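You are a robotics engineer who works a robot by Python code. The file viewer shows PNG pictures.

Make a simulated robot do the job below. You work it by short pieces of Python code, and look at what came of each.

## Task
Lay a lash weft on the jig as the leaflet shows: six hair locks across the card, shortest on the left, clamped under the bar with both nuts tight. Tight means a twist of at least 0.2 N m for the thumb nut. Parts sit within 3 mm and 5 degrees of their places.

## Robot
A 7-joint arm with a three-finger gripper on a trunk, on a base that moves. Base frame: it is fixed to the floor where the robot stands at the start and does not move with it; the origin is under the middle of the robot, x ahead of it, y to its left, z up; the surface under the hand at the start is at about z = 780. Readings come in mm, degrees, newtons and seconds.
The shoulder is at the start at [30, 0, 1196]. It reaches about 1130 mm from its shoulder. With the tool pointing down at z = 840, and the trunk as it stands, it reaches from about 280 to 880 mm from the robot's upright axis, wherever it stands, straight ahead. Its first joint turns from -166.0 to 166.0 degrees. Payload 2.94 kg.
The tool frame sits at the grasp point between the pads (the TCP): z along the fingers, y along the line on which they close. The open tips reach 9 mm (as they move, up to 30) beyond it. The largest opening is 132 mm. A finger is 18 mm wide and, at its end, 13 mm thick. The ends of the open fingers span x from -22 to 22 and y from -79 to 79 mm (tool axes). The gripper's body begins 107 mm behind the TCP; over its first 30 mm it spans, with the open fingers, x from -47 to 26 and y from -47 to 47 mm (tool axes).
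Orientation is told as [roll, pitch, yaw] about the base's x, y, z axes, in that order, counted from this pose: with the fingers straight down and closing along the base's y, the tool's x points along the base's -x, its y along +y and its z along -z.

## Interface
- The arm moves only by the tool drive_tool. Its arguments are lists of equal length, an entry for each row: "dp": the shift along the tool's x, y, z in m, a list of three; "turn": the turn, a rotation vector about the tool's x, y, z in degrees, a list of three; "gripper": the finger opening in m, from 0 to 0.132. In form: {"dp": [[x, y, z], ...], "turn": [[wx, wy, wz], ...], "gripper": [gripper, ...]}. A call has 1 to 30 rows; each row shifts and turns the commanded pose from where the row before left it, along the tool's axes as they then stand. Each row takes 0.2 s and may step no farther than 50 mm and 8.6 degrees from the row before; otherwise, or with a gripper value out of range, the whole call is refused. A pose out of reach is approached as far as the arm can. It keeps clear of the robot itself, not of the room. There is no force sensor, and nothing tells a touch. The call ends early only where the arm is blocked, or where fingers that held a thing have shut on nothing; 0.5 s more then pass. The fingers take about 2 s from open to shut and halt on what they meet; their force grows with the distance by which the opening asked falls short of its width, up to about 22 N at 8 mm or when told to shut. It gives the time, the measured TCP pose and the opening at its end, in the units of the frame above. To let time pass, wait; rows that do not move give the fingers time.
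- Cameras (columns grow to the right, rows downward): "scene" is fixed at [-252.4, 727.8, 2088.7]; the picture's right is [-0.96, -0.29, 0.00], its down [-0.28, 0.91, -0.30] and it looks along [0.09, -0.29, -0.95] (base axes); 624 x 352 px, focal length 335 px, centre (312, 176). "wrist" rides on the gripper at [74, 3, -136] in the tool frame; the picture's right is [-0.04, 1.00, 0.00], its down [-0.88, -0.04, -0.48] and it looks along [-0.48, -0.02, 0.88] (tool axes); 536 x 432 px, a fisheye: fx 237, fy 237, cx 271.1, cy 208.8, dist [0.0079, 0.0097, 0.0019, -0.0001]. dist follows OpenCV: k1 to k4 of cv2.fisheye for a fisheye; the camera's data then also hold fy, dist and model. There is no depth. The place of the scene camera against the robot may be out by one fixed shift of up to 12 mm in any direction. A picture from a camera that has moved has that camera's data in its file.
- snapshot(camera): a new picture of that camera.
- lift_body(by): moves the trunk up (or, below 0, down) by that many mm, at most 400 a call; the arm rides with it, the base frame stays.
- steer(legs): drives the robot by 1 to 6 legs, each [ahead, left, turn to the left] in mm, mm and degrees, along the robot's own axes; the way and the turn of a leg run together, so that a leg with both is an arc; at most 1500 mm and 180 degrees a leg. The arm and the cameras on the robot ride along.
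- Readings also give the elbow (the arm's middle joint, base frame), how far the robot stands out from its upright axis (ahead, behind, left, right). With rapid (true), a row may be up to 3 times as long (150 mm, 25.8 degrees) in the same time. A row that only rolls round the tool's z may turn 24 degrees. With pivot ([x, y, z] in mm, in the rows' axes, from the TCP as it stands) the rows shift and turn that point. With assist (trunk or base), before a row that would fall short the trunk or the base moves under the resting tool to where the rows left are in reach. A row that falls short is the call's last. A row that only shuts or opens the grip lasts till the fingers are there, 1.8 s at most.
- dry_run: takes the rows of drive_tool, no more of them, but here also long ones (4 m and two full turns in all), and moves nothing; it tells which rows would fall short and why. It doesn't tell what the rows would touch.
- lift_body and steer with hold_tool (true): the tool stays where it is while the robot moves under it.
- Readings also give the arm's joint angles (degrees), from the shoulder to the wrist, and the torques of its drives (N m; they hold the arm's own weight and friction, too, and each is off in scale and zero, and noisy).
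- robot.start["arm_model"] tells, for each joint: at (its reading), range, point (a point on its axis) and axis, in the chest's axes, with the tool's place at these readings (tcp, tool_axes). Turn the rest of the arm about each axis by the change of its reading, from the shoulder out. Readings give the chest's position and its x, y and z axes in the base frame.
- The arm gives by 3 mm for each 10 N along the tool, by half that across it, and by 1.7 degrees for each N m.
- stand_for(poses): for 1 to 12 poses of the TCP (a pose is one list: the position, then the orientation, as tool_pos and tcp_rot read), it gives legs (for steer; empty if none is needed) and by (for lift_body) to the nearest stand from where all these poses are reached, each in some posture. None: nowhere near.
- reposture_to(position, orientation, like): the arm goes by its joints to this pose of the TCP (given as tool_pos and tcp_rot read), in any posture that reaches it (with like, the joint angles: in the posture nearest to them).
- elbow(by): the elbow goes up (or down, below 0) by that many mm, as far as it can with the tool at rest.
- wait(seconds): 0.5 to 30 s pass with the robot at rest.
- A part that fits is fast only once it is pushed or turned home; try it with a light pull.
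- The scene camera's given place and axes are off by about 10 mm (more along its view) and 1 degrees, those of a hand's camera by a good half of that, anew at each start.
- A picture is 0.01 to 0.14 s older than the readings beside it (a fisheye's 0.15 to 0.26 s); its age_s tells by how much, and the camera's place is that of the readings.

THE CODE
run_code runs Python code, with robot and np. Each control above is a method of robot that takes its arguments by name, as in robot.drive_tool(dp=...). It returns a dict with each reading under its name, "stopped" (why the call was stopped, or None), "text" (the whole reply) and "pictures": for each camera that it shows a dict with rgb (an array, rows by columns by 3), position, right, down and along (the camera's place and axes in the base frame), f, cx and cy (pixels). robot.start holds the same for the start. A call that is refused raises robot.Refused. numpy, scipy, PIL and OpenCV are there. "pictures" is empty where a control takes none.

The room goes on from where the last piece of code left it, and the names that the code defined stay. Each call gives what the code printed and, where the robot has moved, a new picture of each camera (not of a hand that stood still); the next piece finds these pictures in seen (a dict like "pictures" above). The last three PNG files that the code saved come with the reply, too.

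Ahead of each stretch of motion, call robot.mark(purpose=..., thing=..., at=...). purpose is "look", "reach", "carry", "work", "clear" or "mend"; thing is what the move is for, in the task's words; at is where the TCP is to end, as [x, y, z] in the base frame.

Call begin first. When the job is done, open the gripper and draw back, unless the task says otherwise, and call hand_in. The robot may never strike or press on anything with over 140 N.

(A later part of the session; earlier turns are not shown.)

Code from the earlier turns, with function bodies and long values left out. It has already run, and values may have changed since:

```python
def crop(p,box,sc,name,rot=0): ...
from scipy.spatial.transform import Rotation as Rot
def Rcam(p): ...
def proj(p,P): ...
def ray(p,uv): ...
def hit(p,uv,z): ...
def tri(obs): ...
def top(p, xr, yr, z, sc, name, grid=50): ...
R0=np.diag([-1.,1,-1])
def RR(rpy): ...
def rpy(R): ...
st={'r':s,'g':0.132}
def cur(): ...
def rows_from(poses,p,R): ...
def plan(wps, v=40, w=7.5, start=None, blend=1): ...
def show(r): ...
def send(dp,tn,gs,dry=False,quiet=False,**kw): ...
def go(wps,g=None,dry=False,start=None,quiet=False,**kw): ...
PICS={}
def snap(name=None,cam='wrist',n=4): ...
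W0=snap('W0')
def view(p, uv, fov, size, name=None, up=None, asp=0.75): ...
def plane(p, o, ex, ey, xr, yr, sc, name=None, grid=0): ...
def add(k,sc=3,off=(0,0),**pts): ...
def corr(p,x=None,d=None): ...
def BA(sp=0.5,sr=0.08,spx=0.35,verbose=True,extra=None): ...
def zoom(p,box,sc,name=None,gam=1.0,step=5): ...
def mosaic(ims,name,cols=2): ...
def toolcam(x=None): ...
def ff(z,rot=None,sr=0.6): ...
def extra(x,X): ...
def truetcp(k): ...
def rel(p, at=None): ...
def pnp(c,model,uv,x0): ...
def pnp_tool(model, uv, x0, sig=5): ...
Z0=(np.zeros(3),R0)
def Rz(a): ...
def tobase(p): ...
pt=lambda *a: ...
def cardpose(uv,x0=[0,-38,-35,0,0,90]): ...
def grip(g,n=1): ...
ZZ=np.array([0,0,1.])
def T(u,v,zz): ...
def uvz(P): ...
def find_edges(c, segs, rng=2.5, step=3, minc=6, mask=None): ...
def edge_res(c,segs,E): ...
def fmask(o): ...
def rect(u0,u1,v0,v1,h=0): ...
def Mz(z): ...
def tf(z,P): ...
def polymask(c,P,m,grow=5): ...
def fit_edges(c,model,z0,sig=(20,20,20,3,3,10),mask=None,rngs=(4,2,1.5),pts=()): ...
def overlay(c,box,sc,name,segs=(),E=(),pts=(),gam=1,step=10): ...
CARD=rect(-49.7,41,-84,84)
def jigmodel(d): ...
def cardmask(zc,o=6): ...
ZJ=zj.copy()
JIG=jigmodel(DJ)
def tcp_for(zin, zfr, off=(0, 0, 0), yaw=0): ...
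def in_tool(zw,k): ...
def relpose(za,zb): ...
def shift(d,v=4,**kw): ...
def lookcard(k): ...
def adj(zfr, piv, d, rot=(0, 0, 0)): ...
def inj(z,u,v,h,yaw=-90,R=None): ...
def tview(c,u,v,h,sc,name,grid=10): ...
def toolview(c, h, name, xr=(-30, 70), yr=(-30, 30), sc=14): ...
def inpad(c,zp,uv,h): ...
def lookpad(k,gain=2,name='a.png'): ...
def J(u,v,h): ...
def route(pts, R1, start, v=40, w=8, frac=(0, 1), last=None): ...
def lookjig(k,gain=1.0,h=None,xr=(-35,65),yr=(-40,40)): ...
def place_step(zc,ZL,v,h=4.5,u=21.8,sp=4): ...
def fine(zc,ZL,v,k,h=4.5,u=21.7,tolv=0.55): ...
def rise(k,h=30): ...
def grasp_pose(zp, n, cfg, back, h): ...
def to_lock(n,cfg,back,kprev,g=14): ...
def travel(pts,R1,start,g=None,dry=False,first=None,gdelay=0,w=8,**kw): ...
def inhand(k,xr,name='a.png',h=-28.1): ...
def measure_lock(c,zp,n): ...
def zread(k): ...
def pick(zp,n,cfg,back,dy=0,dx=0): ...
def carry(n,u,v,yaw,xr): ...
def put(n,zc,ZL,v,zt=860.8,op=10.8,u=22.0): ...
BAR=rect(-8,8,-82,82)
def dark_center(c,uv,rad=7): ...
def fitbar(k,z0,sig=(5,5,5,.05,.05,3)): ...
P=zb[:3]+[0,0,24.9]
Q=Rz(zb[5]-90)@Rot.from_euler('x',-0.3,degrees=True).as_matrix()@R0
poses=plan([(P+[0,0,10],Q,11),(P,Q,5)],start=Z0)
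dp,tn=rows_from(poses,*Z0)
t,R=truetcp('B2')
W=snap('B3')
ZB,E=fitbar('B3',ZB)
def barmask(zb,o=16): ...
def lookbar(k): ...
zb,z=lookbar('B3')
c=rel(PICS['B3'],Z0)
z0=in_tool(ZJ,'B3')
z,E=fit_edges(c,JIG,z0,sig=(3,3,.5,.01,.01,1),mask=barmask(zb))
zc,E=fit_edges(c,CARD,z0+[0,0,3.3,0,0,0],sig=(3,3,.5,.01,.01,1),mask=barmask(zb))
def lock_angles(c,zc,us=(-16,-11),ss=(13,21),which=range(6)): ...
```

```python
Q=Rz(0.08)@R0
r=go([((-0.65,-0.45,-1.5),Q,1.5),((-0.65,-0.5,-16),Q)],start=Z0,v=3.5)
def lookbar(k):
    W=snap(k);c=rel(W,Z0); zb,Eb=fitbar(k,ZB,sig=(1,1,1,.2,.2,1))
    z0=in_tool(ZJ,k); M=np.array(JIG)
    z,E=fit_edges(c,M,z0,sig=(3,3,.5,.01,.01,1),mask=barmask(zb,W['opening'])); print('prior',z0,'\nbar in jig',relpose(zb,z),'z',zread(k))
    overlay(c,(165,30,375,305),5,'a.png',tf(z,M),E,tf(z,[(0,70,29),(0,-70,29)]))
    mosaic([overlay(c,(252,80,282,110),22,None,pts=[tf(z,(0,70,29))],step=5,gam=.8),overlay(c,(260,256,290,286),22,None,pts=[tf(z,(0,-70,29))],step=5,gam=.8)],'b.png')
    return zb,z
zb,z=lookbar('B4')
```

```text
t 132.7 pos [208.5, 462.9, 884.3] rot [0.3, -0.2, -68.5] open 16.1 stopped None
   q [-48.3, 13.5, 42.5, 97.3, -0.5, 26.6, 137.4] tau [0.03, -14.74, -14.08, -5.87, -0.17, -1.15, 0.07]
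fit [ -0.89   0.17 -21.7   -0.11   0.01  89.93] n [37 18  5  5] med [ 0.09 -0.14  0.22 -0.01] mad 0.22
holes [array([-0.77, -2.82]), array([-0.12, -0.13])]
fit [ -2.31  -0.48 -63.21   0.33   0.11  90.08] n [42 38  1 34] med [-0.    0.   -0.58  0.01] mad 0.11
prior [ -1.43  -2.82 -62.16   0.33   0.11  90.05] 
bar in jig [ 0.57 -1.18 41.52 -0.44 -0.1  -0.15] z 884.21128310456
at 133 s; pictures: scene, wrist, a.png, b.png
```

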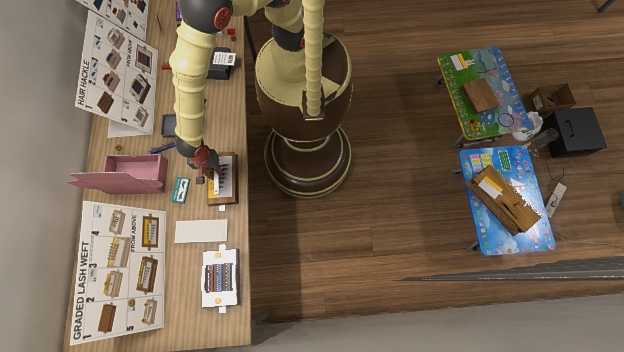

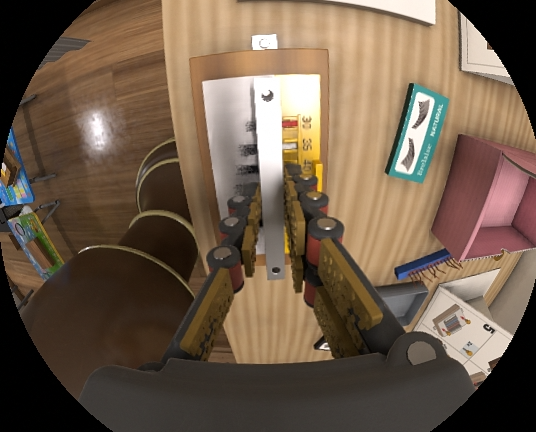

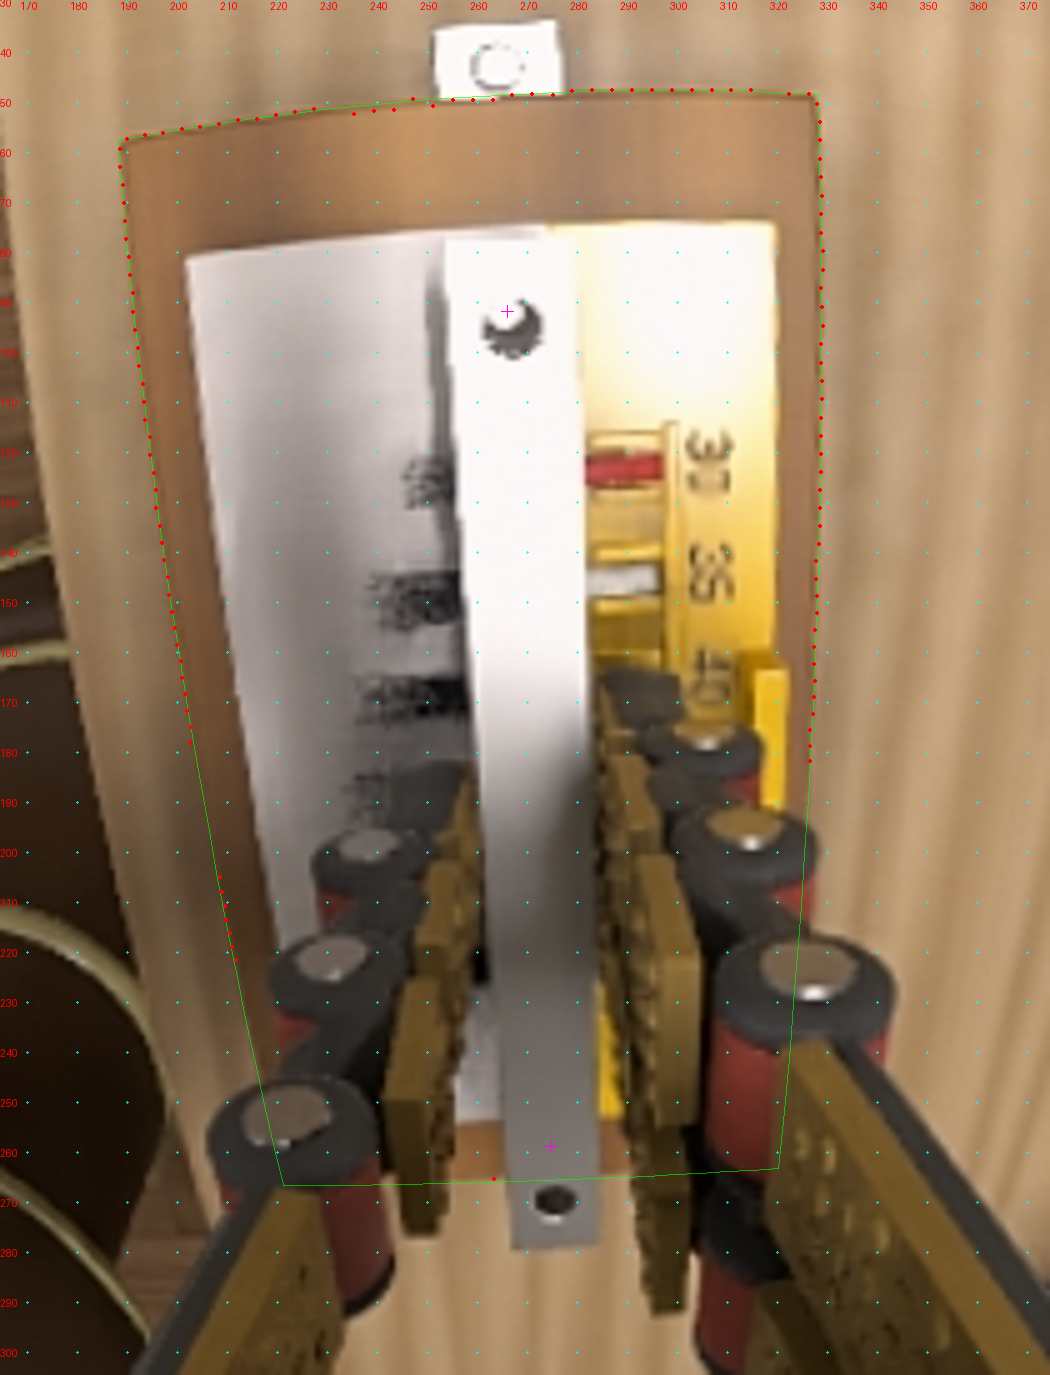

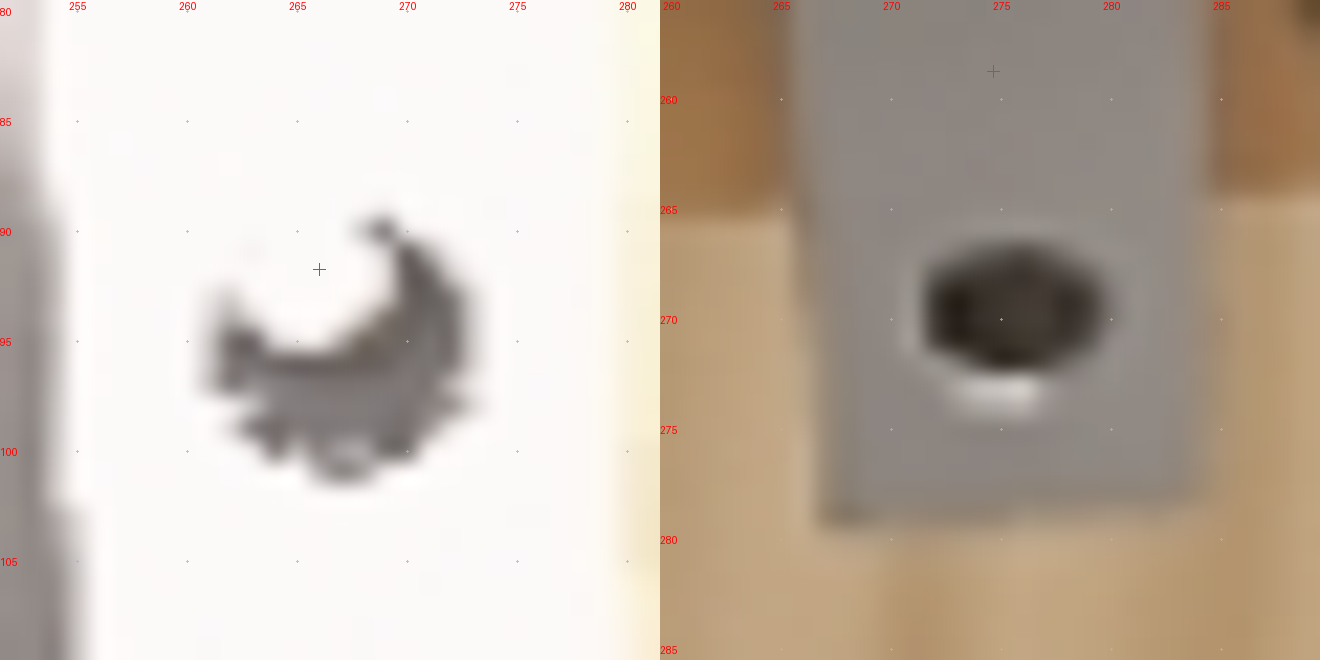

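```python
robot.mark(purpose='mend',thing='bar',at=tobase([-1.5,-0.7,2]))
r=go([((0,0,8.5),R0,5),((-1.5,-0.7,10),R0,3)],start=Z0)
zb,z=lookbar('B5')
```

```text
t 133.7 pos [206.3, 461.6, 887.2] rot [0.3, -0.2, -68.5] open 16.1 stopped None
   q [-48.5, 12.7, 42.5, 98.0, -0.6, 26.5, 137.7] tau [0.97, -20.94, -19.91, -7.14, -0.2, 0.07, 0.07]
fit [ -0.36  -0.03 -21.78   0.02   0.    89.86] n [36 18  0  5] med [-0.03  0.05  0.01] mad 0.22
holes [array([-0.13, -2.43]), array([-0.35, -1.39])]
fit [ -1.5    0.8  -61.92   0.21   0.18  90.05] n [43 38  1 36] med [-0.09  0.01 -0.91 -0.06] mad 0.12
prior [ -1.15   0.91 -63.72   0.21   0.18  90.02] 
bar in jig [-0.95 -1.   40.14 -0.19 -0.18 -0.19] z 886.4316522904533
at 134 s; pictures: scene, wrist, a.png, b.png
```

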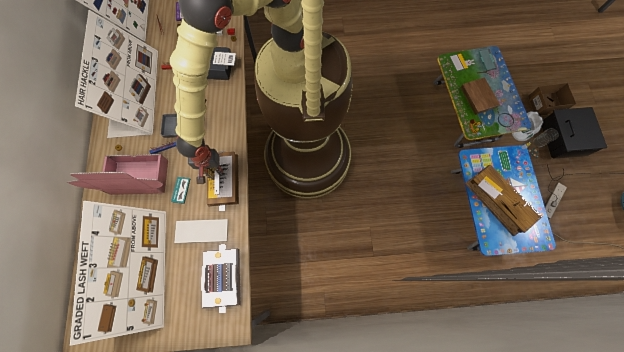

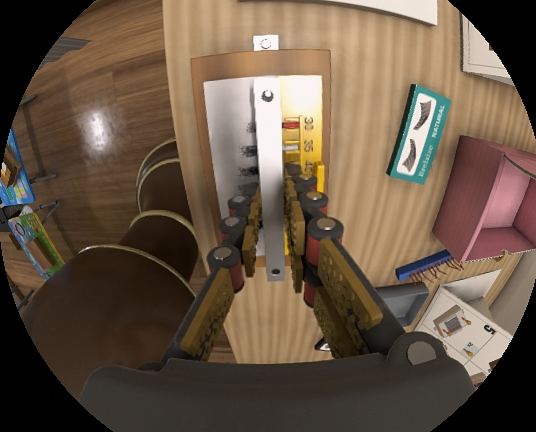

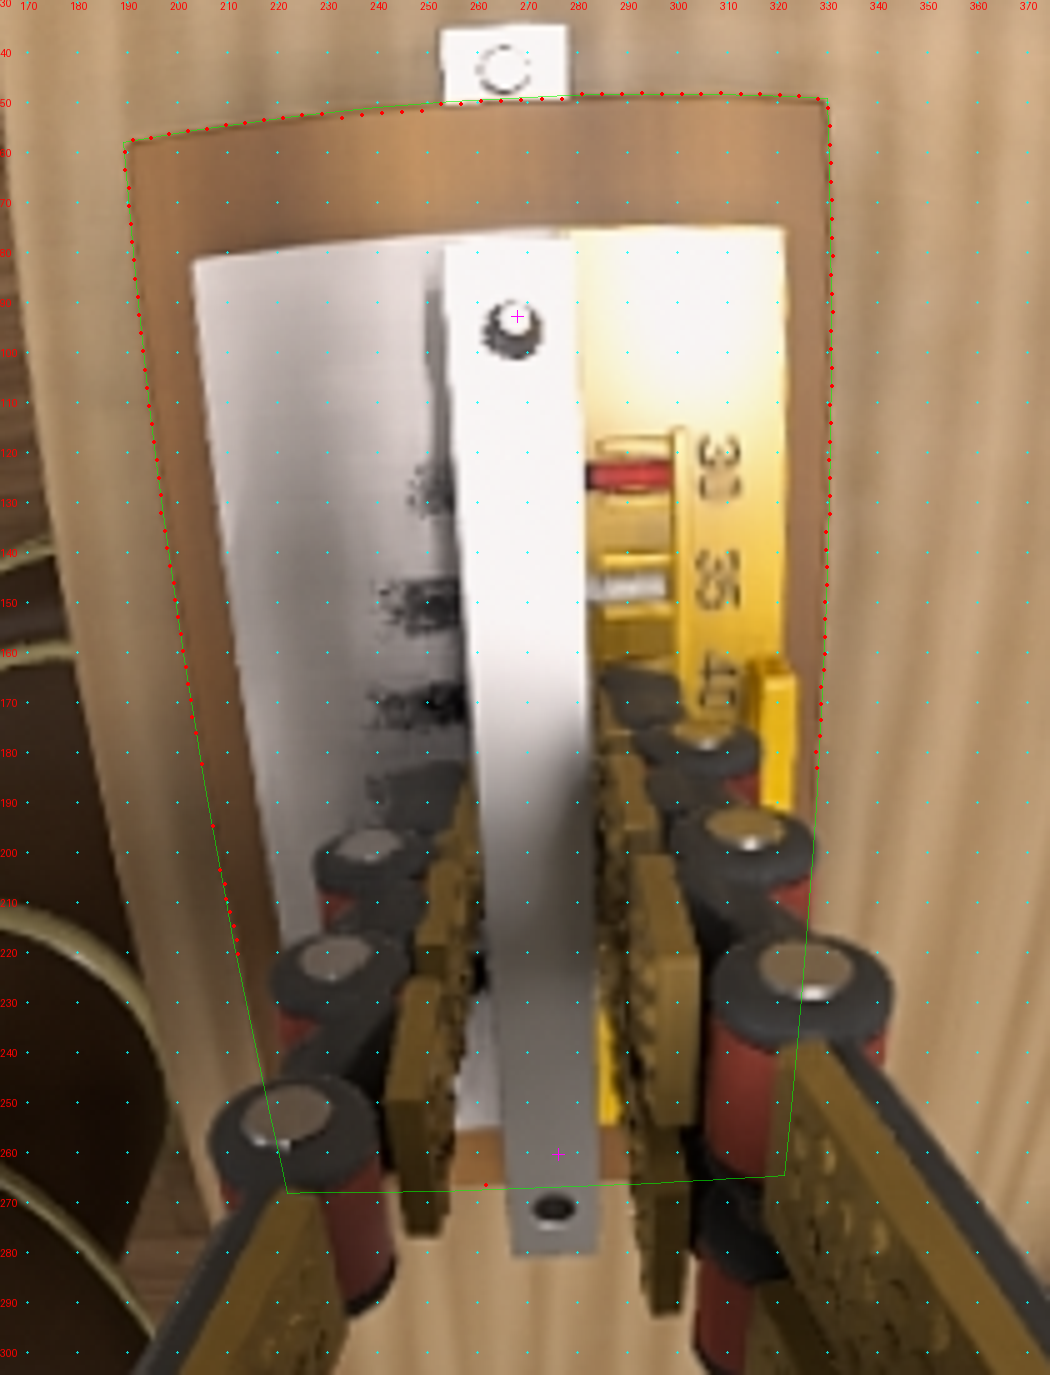

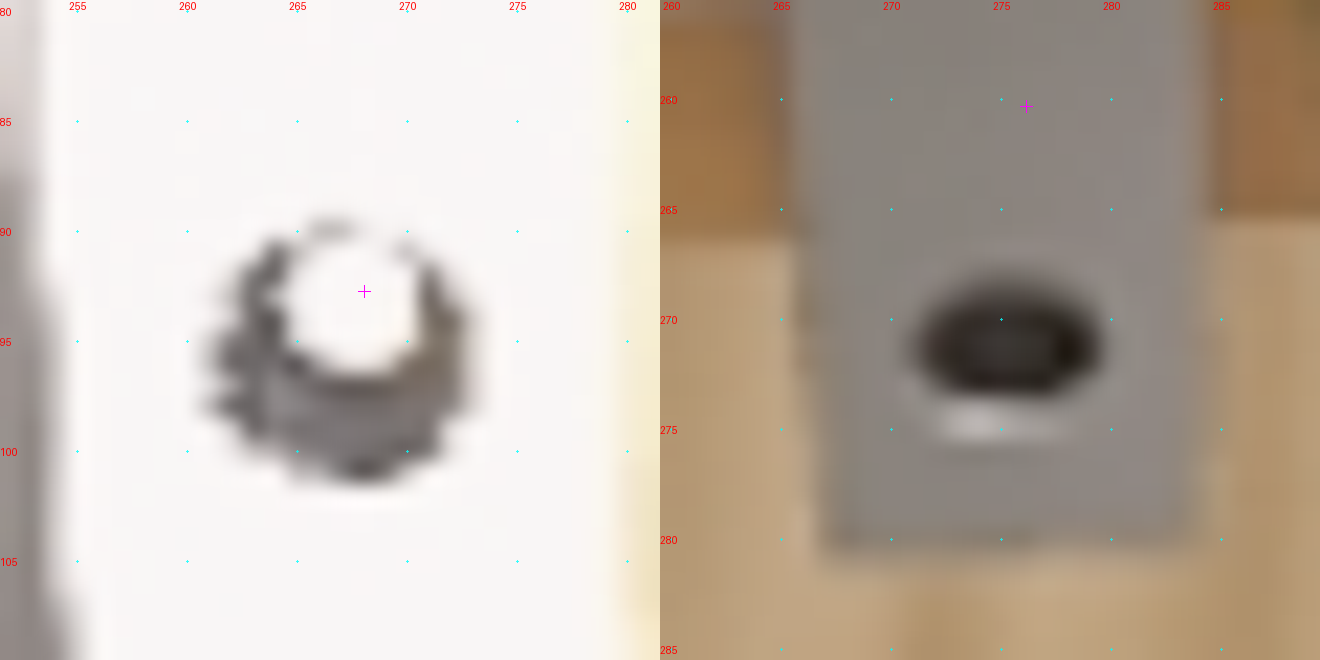

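```python
c=rel(PICS['B5'],Z0)
zz,e=pnp(c,[(0,70,0),(0,-70,0),(8,-82,0),(-8,-82,0)],[(266.8,95.6),(275.2,271.2),(284,280.3),(266.7,281)],[0,0,-21,0,0,90,0.5]);print(zz,e); ZB=zz
r=send([[0.0014,0.0003,0]],[[0,0,-0.1]],[0])
def fitbar(k,z0,sig=(5,5,5,.05,.05,3)):
    c=rel(PICS[k],Z0); return fit_edges(c,BAR,np.array(z0,float),sig=sig,mask=fmask(c['opening']),rngs=(2.5,1.5))
zb,z=lookbar('B6')
```

```text
[  0.31  -0.07 -20.78   0.03   0.04  89.83] [ 0.01  0.02 -0.19 -0.07  0.36  0.09 -0.17 -0.04]
t 134.1 pos [205.2, 464.7, 886.2] rot [0.3, -0.2, -68.5] open 16.1 stopped None
   q [-48.6, 13.0, 42.4, 97.7, -0.6, 26.7, 137.7] tau [-0.14, -21.41, -19.56, -7.0, -0.35, 0.01, 0.17]
fit [ -0.11   0.05 -20.39  -0.03   0.04  89.9 ] n [37 17  5  5] med [ 0.03 -0.07 -0.01  0.01] mad 0.19
fit [ -1.43   1.06 -63.73   0.17   0.1   90.07] n [45 38  0 35] med [-0.01  0.09 -0.01] mad 0.19
prior [  1.12  -1.22 -64.16   0.16   0.1   90.12] 
bar in jig [-1.09 -1.2  43.34 -0.2  -0.06 -0.17] z 886.1542648615779
at 134 s; pictures: scene, wrist, a.png, b.png
```

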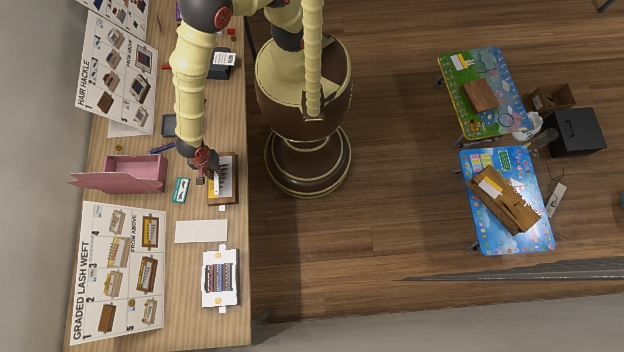

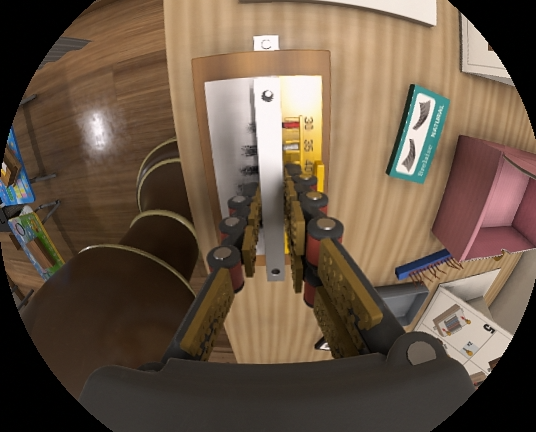

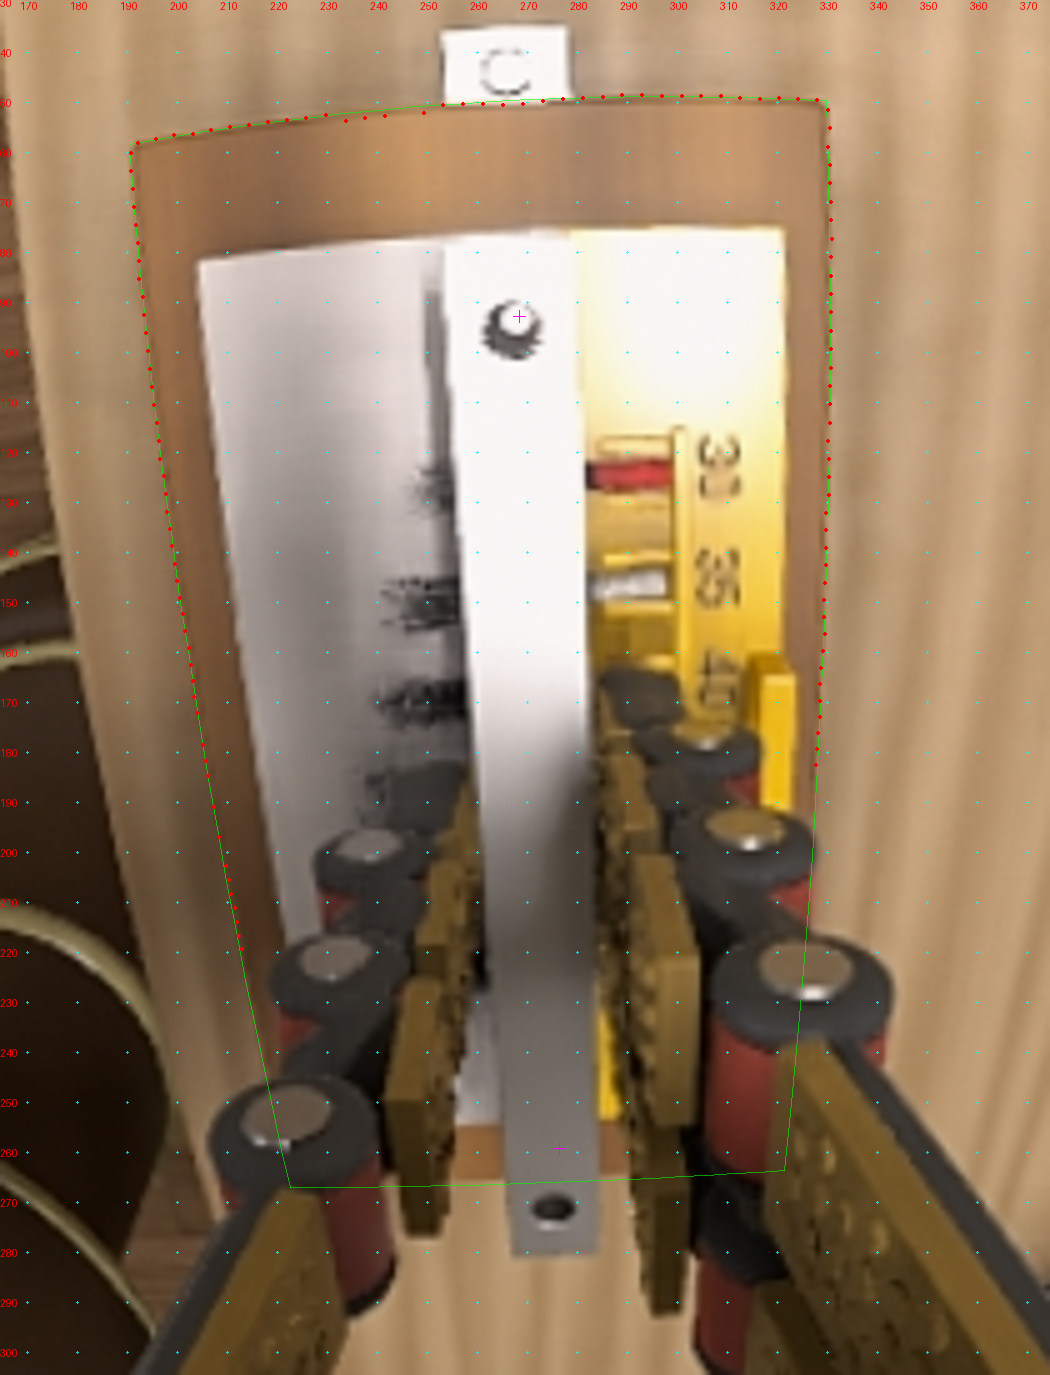

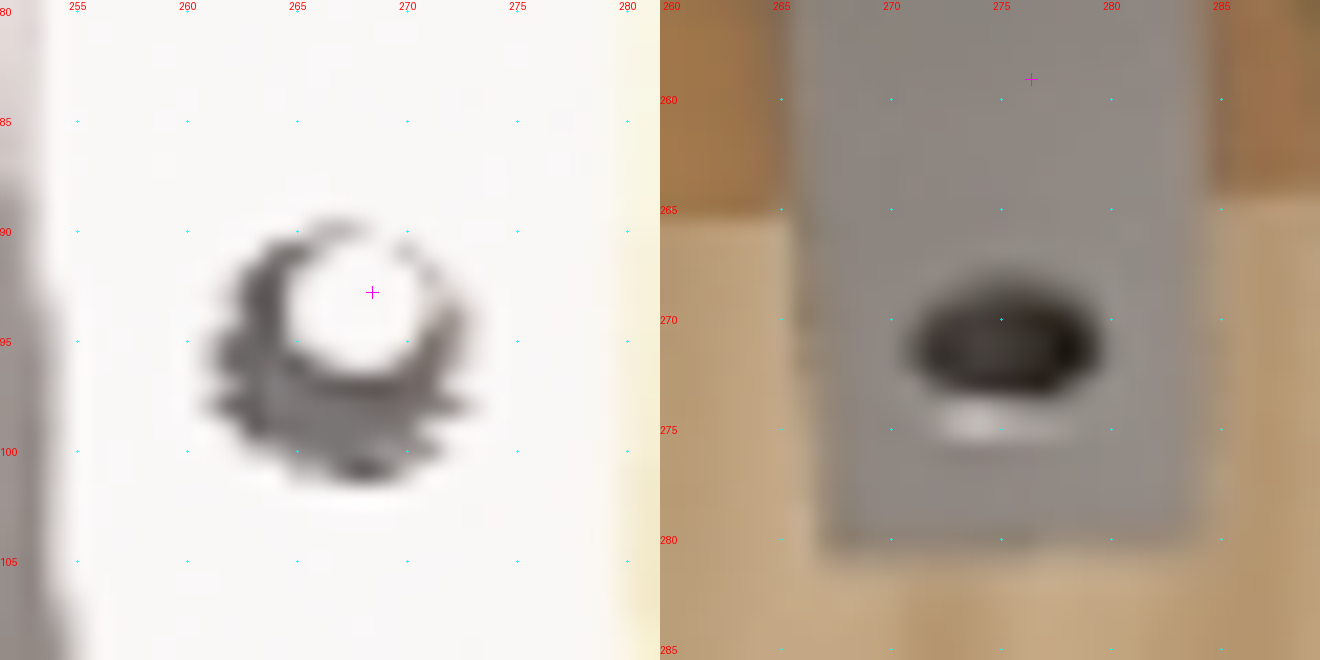

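```python
def settle():
    r=robot.wait(seconds=0.5); st['r']=r; show(r)
settle(); zb,z=lookbar('B7')
```

```text
t 134.6 pos [205.1, 464.3, 886.1] rot [0.3, -0.2, -68.5] open 16.1 stopped None
   q [-48.6, 12.9, 42.4, 97.7, -0.6, 26.7, 137.7] tau [-0.29, -22.06, -19.79, -6.92, -0.23, 0.07, 0.18]
fit [  0.48   0.02 -20.89   0.02   0.04  89.88] n [36 18  5  5] med [ 0.02 -0.05  0.01  0.02] mad 0.2
fit [ -0.03   0.51 -63.9    0.15   0.1   90.09] n [43 37  1 33] med [-0.01  0.   -0.78 -0.07] mad 0.17
prior [  0.75  -0.94 -64.14   0.15   0.1   90.12] 
bar in jig [-0.57 -0.4  43.02 -0.13 -0.06 -0.21] z 886.0930839349076
at 135 s; pictures: scene, wrist, a.png, b.png
```

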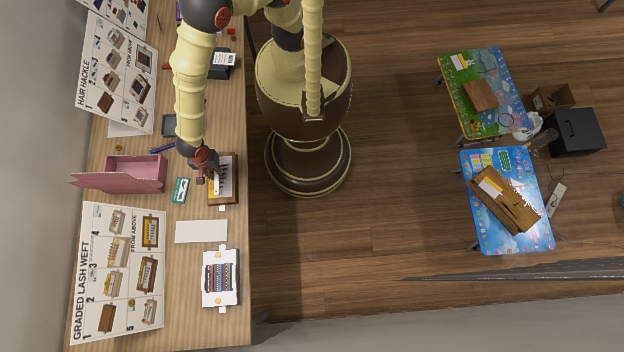

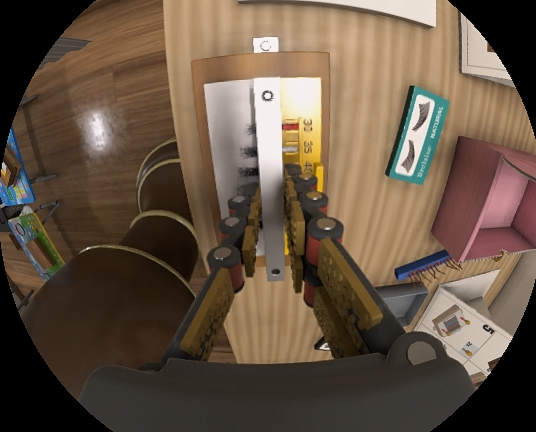

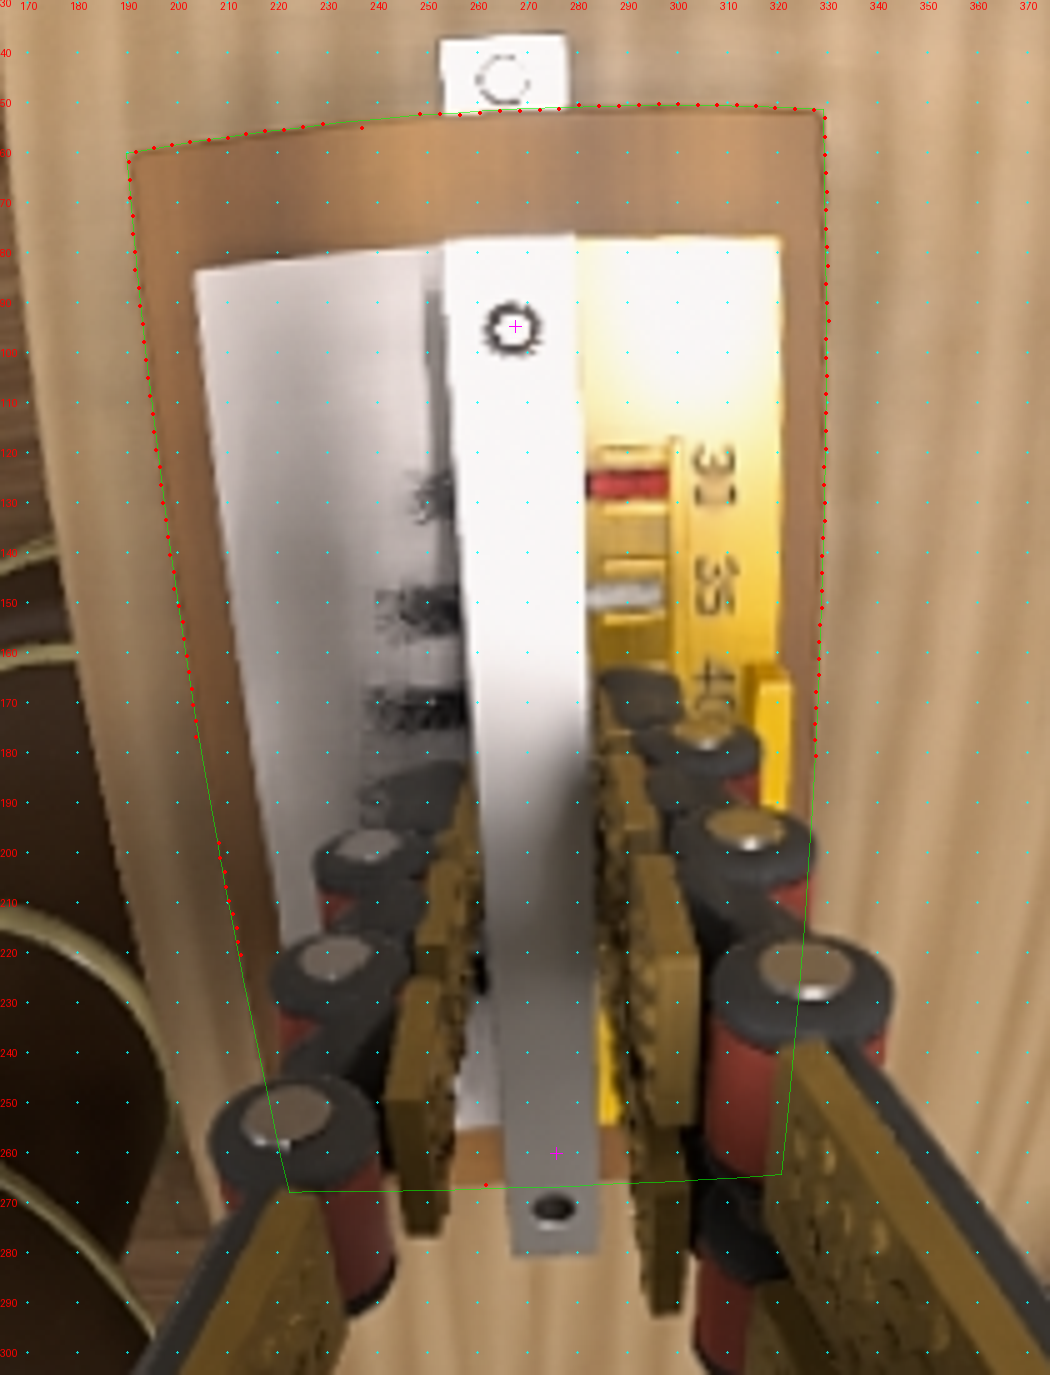

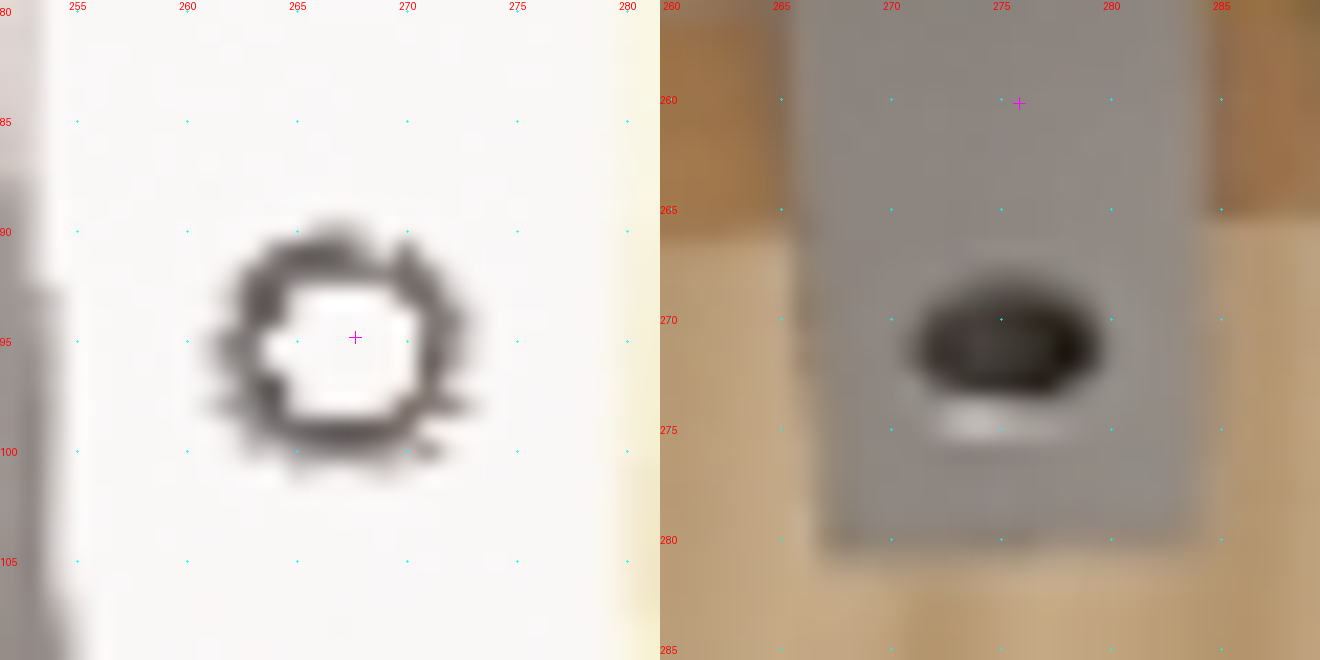

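```python
robot.mark(purpose='carry',thing='bar',at=tobase([0,0,-23]))
r=go([((0,0.2,-1),Rz(0.15)@R0,1.5),((0,0.2,-8),Rz(0.15)@R0)],start=Z0,v=2.5)
if r['joint torques'][2]<-17.8:
    r=go([((0,0,-10),R0)],start=Z0,v=4)
settle(); zb,z=lookbar('B8')
```

```text
t 135.9 pos [207.7, 464.5, 878.4] rot [0.1, -0.2, -68.3] open 16.1 stopped None
   q [-48.6, 13.8, 42.8, 97.3, -0.6, 26.1, 137.5] tau [0.38, -22.18, -19.32, -6.44, -0.21, 0.0, 0.07]
t 137.1 pos [206.2, 463.9, 870.1] rot [0.1, -0.1, -68.2] open 16.1 stopped None
   q [-48.5, 14.5, 43.2, 96.9, -0.2, 25.0, 137.0] tau [-0.39, -20.26, -18.59, -6.42, -0.32, 0.09, 0.14]
t 137.6 pos [206.2, 463.9, 870.0] rot [0.1, -0.2, -68.3] open 16.1 stopped None
   q [-48.5, 14.6, 43.2, 96.9, -0.3, 25.0, 137.2] tau [0.15, -20.49, -18.38, -6.39, -0.23, 0.07, 0.06]
fit [  0.6   -0.   -21.18   1.81   0.04  89.94] n [35 18  5  5] med [ 0.03 -0.   -0.03  0.03] mad 0.17
fit [  0.14   1.04 -47.62   0.11   0.05  89.84] n [43 38  2 32] med [-0.08 -0.01 -0.55 -0.05] mad 0.11
prior [  0.55  -1.16 -47.59   0.11   0.05  89.86] 
bar in jig [-1.07 -0.41 26.44  1.7  -0.01  0.11] z 869.7696157259013
at 138 s; pictures: scene, wrist, a.png, b.png
```

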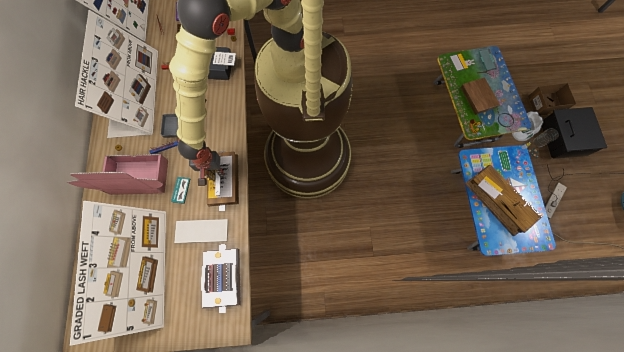

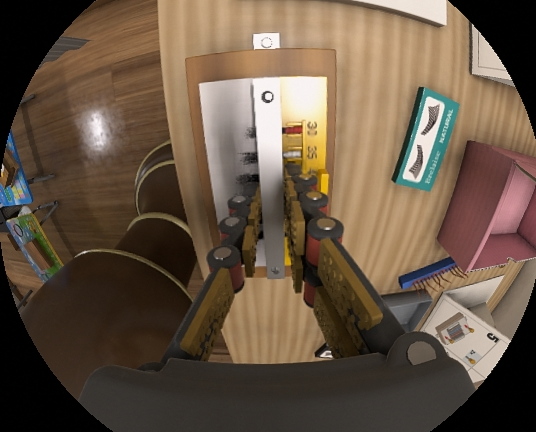

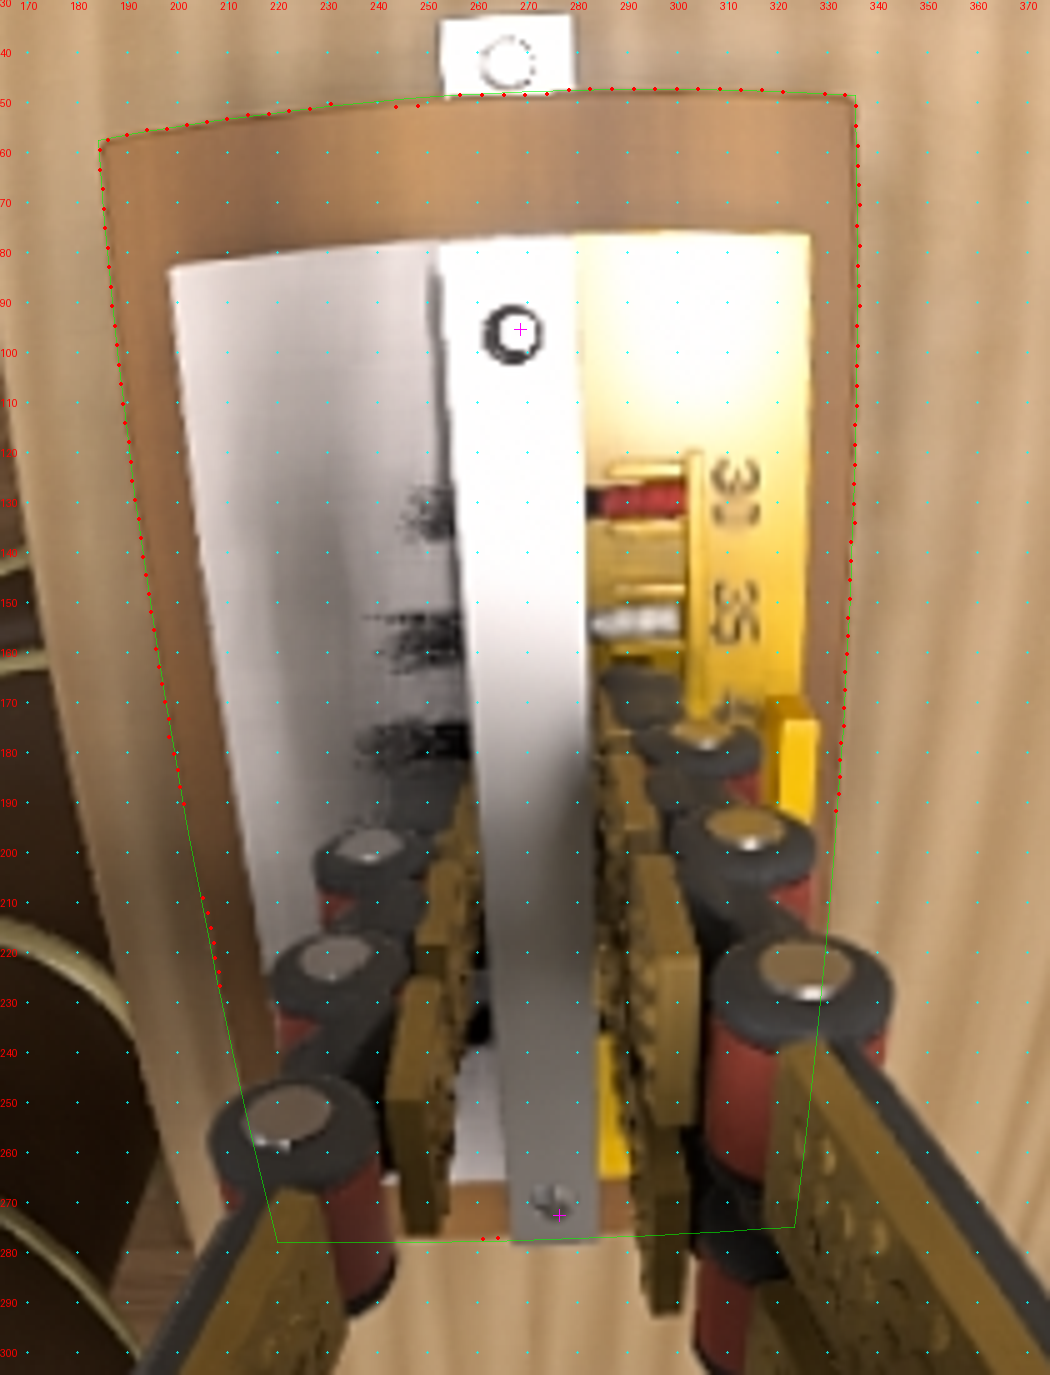

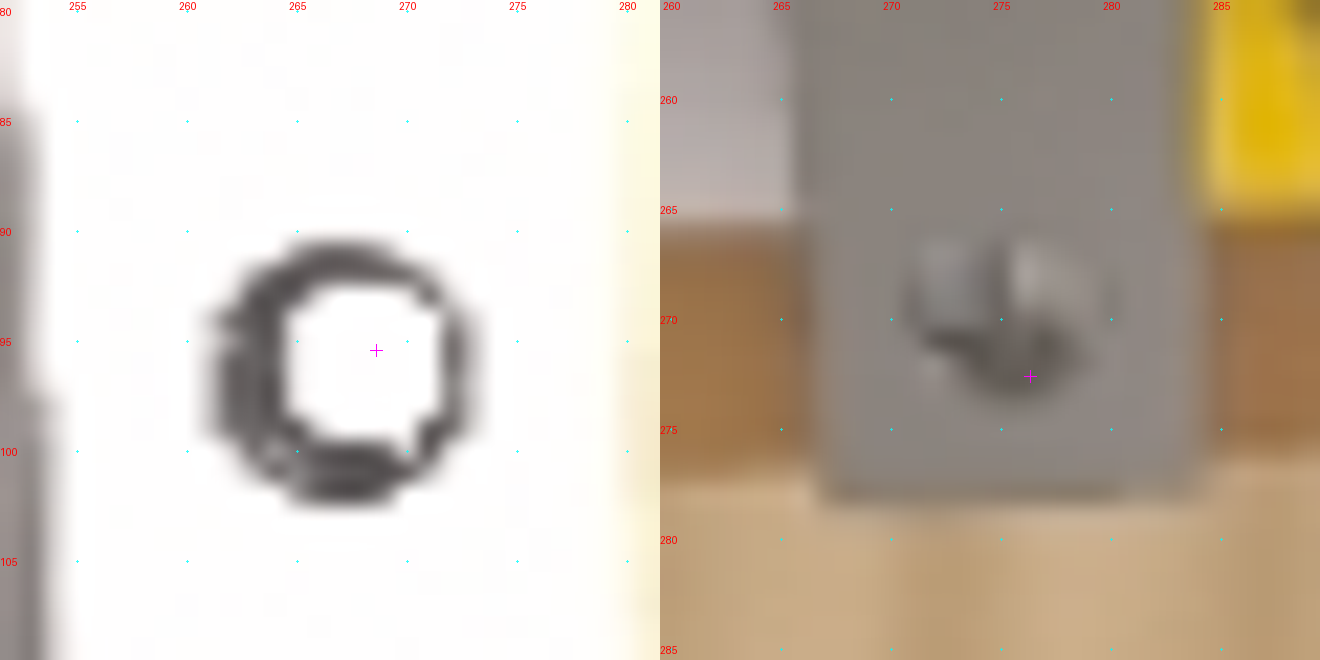

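```python
ZB=zb.copy()
r=go([adj(z,(0,0,26),(0.5,0.2,0.3),(-1.6,0,0))+(1,),adj(z,(0,0,26),(0.5,0.2,-5.5),(-1.6,0,0))],start=Z0,v=2.5,w=1)
settle(); zb,z=lookbar('B9')
```

```text
t 138.8 pos [206.0, 464.8, 862.9] rot [-0.3, -1.8, -68.3] open 16.1 stopped None
   q [-49.1, 16.1, 43.0, 95.6, -2.5, 26.4, 139.6] tau [-0.09, -22.5, -19.16, -6.72, -0.31, -0.01, 0.14]
t 139.3 pos [206.0, 464.8, 863.0] rot [-0.2, -1.8, -68.3] open 16.1 stopped None
   q [-49.1, 16.1, 43.0, 95.6, -2.5, 26.4, 139.7] tau [0.13, -22.47, -19.73, -6.62, -0.19, 0.15, 0.06]
fit [  0.23  -0.   -20.85   1.82   0.03  89.92] n [37 18  5  5] med [-0.   -0.03 -0.1  -0.02] mad 0.19
fit [  0.07   0.81 -41.22   1.8   -0.17  89.77] n [45 38  2 33] med [-0.01 -0.   -1.13 -0.07] mad 0.11
prior [  0.67   0.61 -41.5    1.8   -0.17  89.76] 
bar in jig [-0.75  0.47 20.37  0.02  0.2   0.14] z 863.2020475445526
at 139 s; pictures: scene, wrist, a.png, b.png
```

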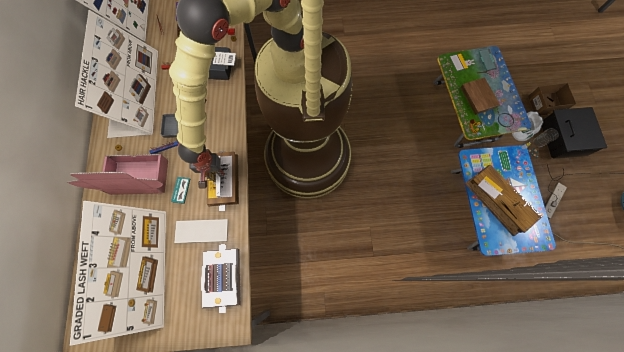

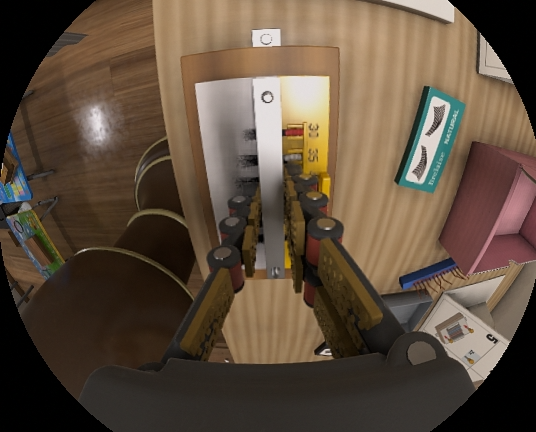

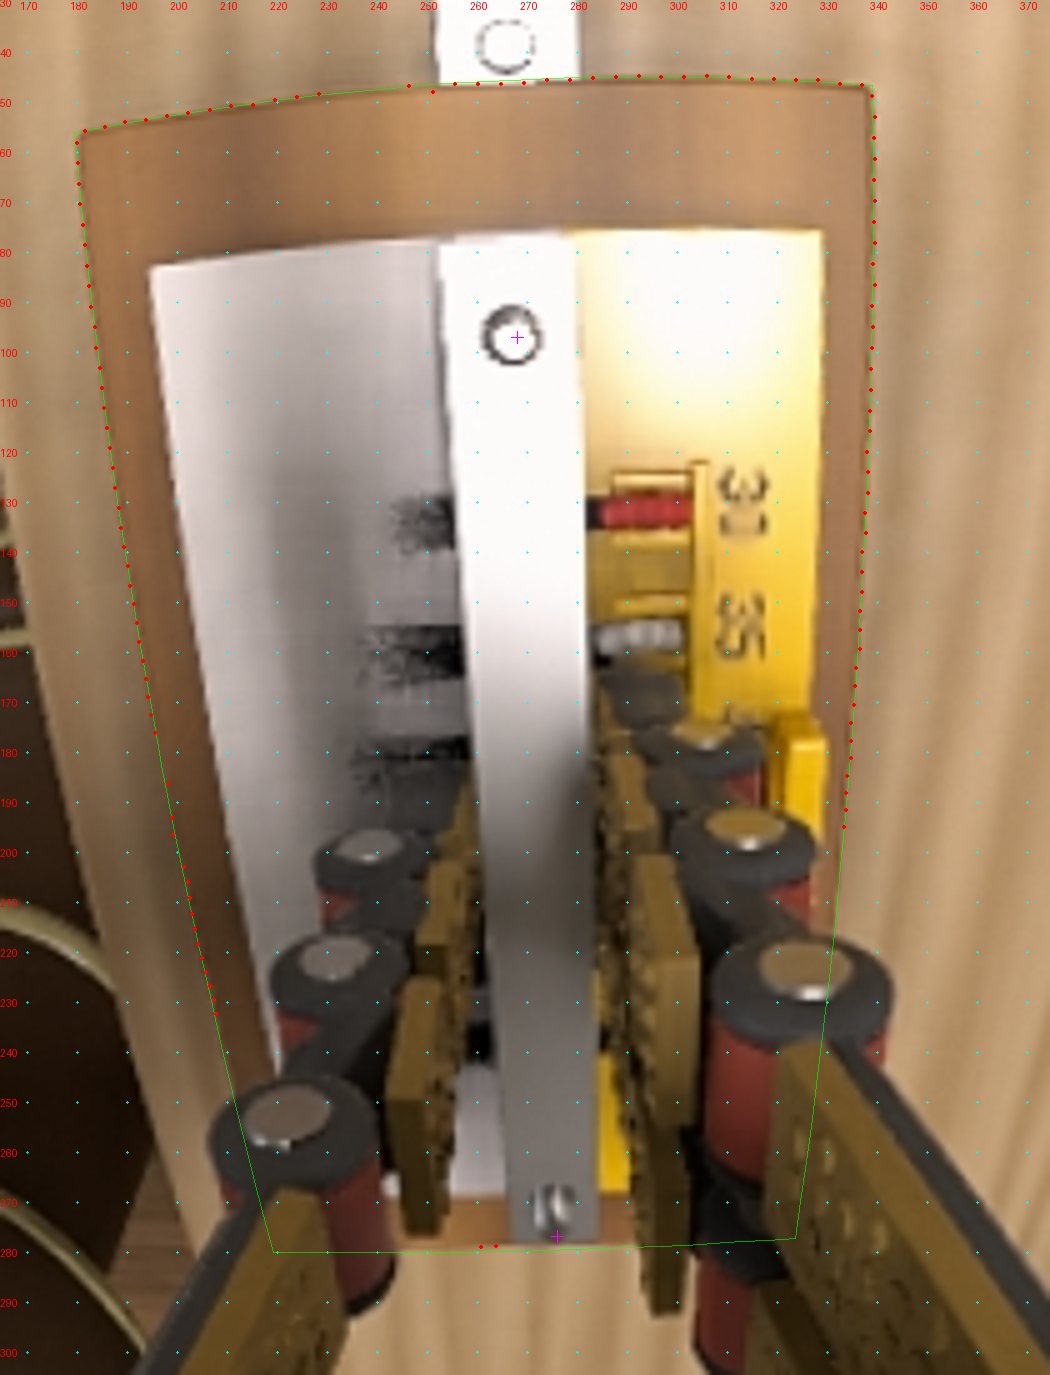

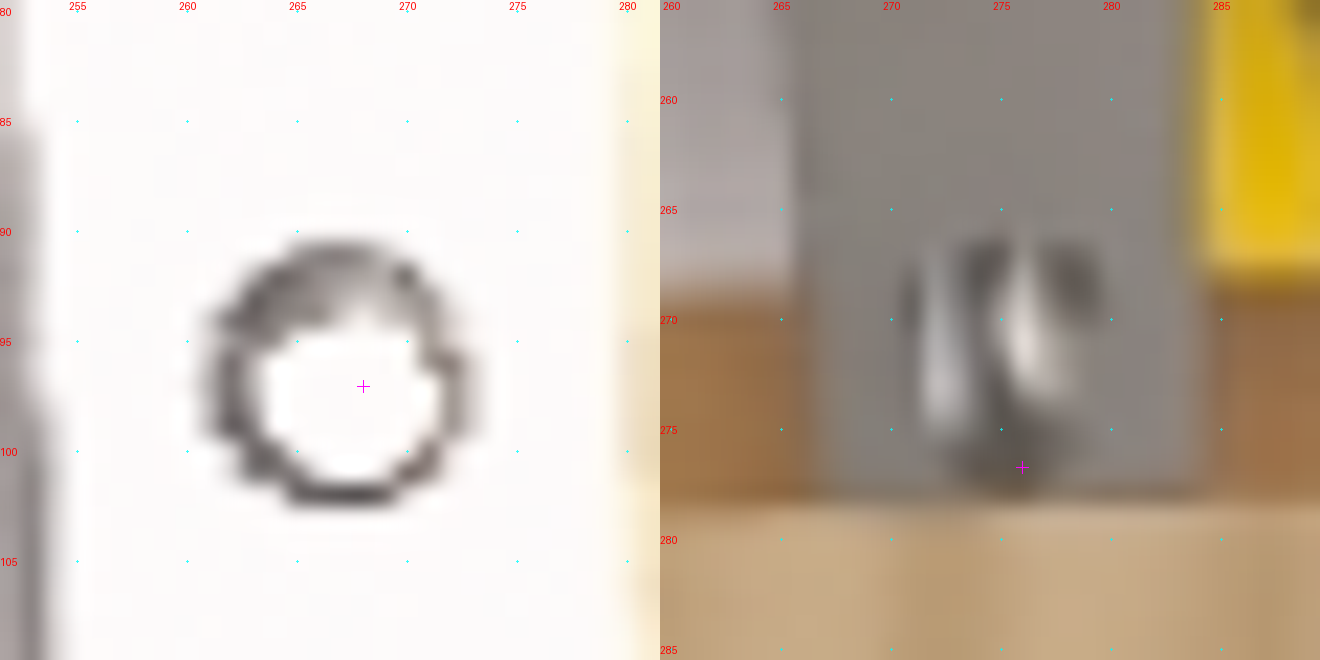

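```python
robot.mark(purpose='clear',thing='bar',at=tobase([0,0,0]))
r=send([[0,0,0.0008],[0,0,0]],[[0,0,0]]*2,[0,0.021])
settle(); ZB=zb-[0,0,1.5,0,0,0]; zb,z=lookbar('B10')
```

```text
t 140.2 pos [206.3, 465.3, 862.7] rot [-0.3, -1.9, -68.3] open 20.9 stopped None
   q [-49.1, 16.2, 43.0, 95.6, -2.5, 26.5, 139.7] tau [0.49, -22.07, -19.51, -6.34, -0.18, 0.13, 0.05]
t 140.7 pos [206.4, 465.4, 862.7] rot [-0.3, -1.9, -68.3] open 20.9 stopped None
   q [-49.1, 16.2, 43.0, 95.6, -2.5, 26.5, 139.7] tau [0.23, -22.09, -19.34, -6.44, -0.26, 0.04, 0.14]
fit [  0.     0.26 -22.59   0.21   0.03  89.99] n [44 32  5  5] med [ 0.1  -0.12 -0.   -0.05] mad 0.21
fit [  0.08   0.92 -40.55   1.92  -0.25  89.74] n [42 35  4 32] med [-0.    0.08 -0.64 -0.05] mad 0.12
prior [  1.74   0.04 -39.61   1.92  -0.25  89.81] 
bar in jig [-0.59  0.67 17.95 -1.71  0.29  0.24] z 862.0891714210184
at 141 s; pictures: scene, wrist, a.png, b.png
```

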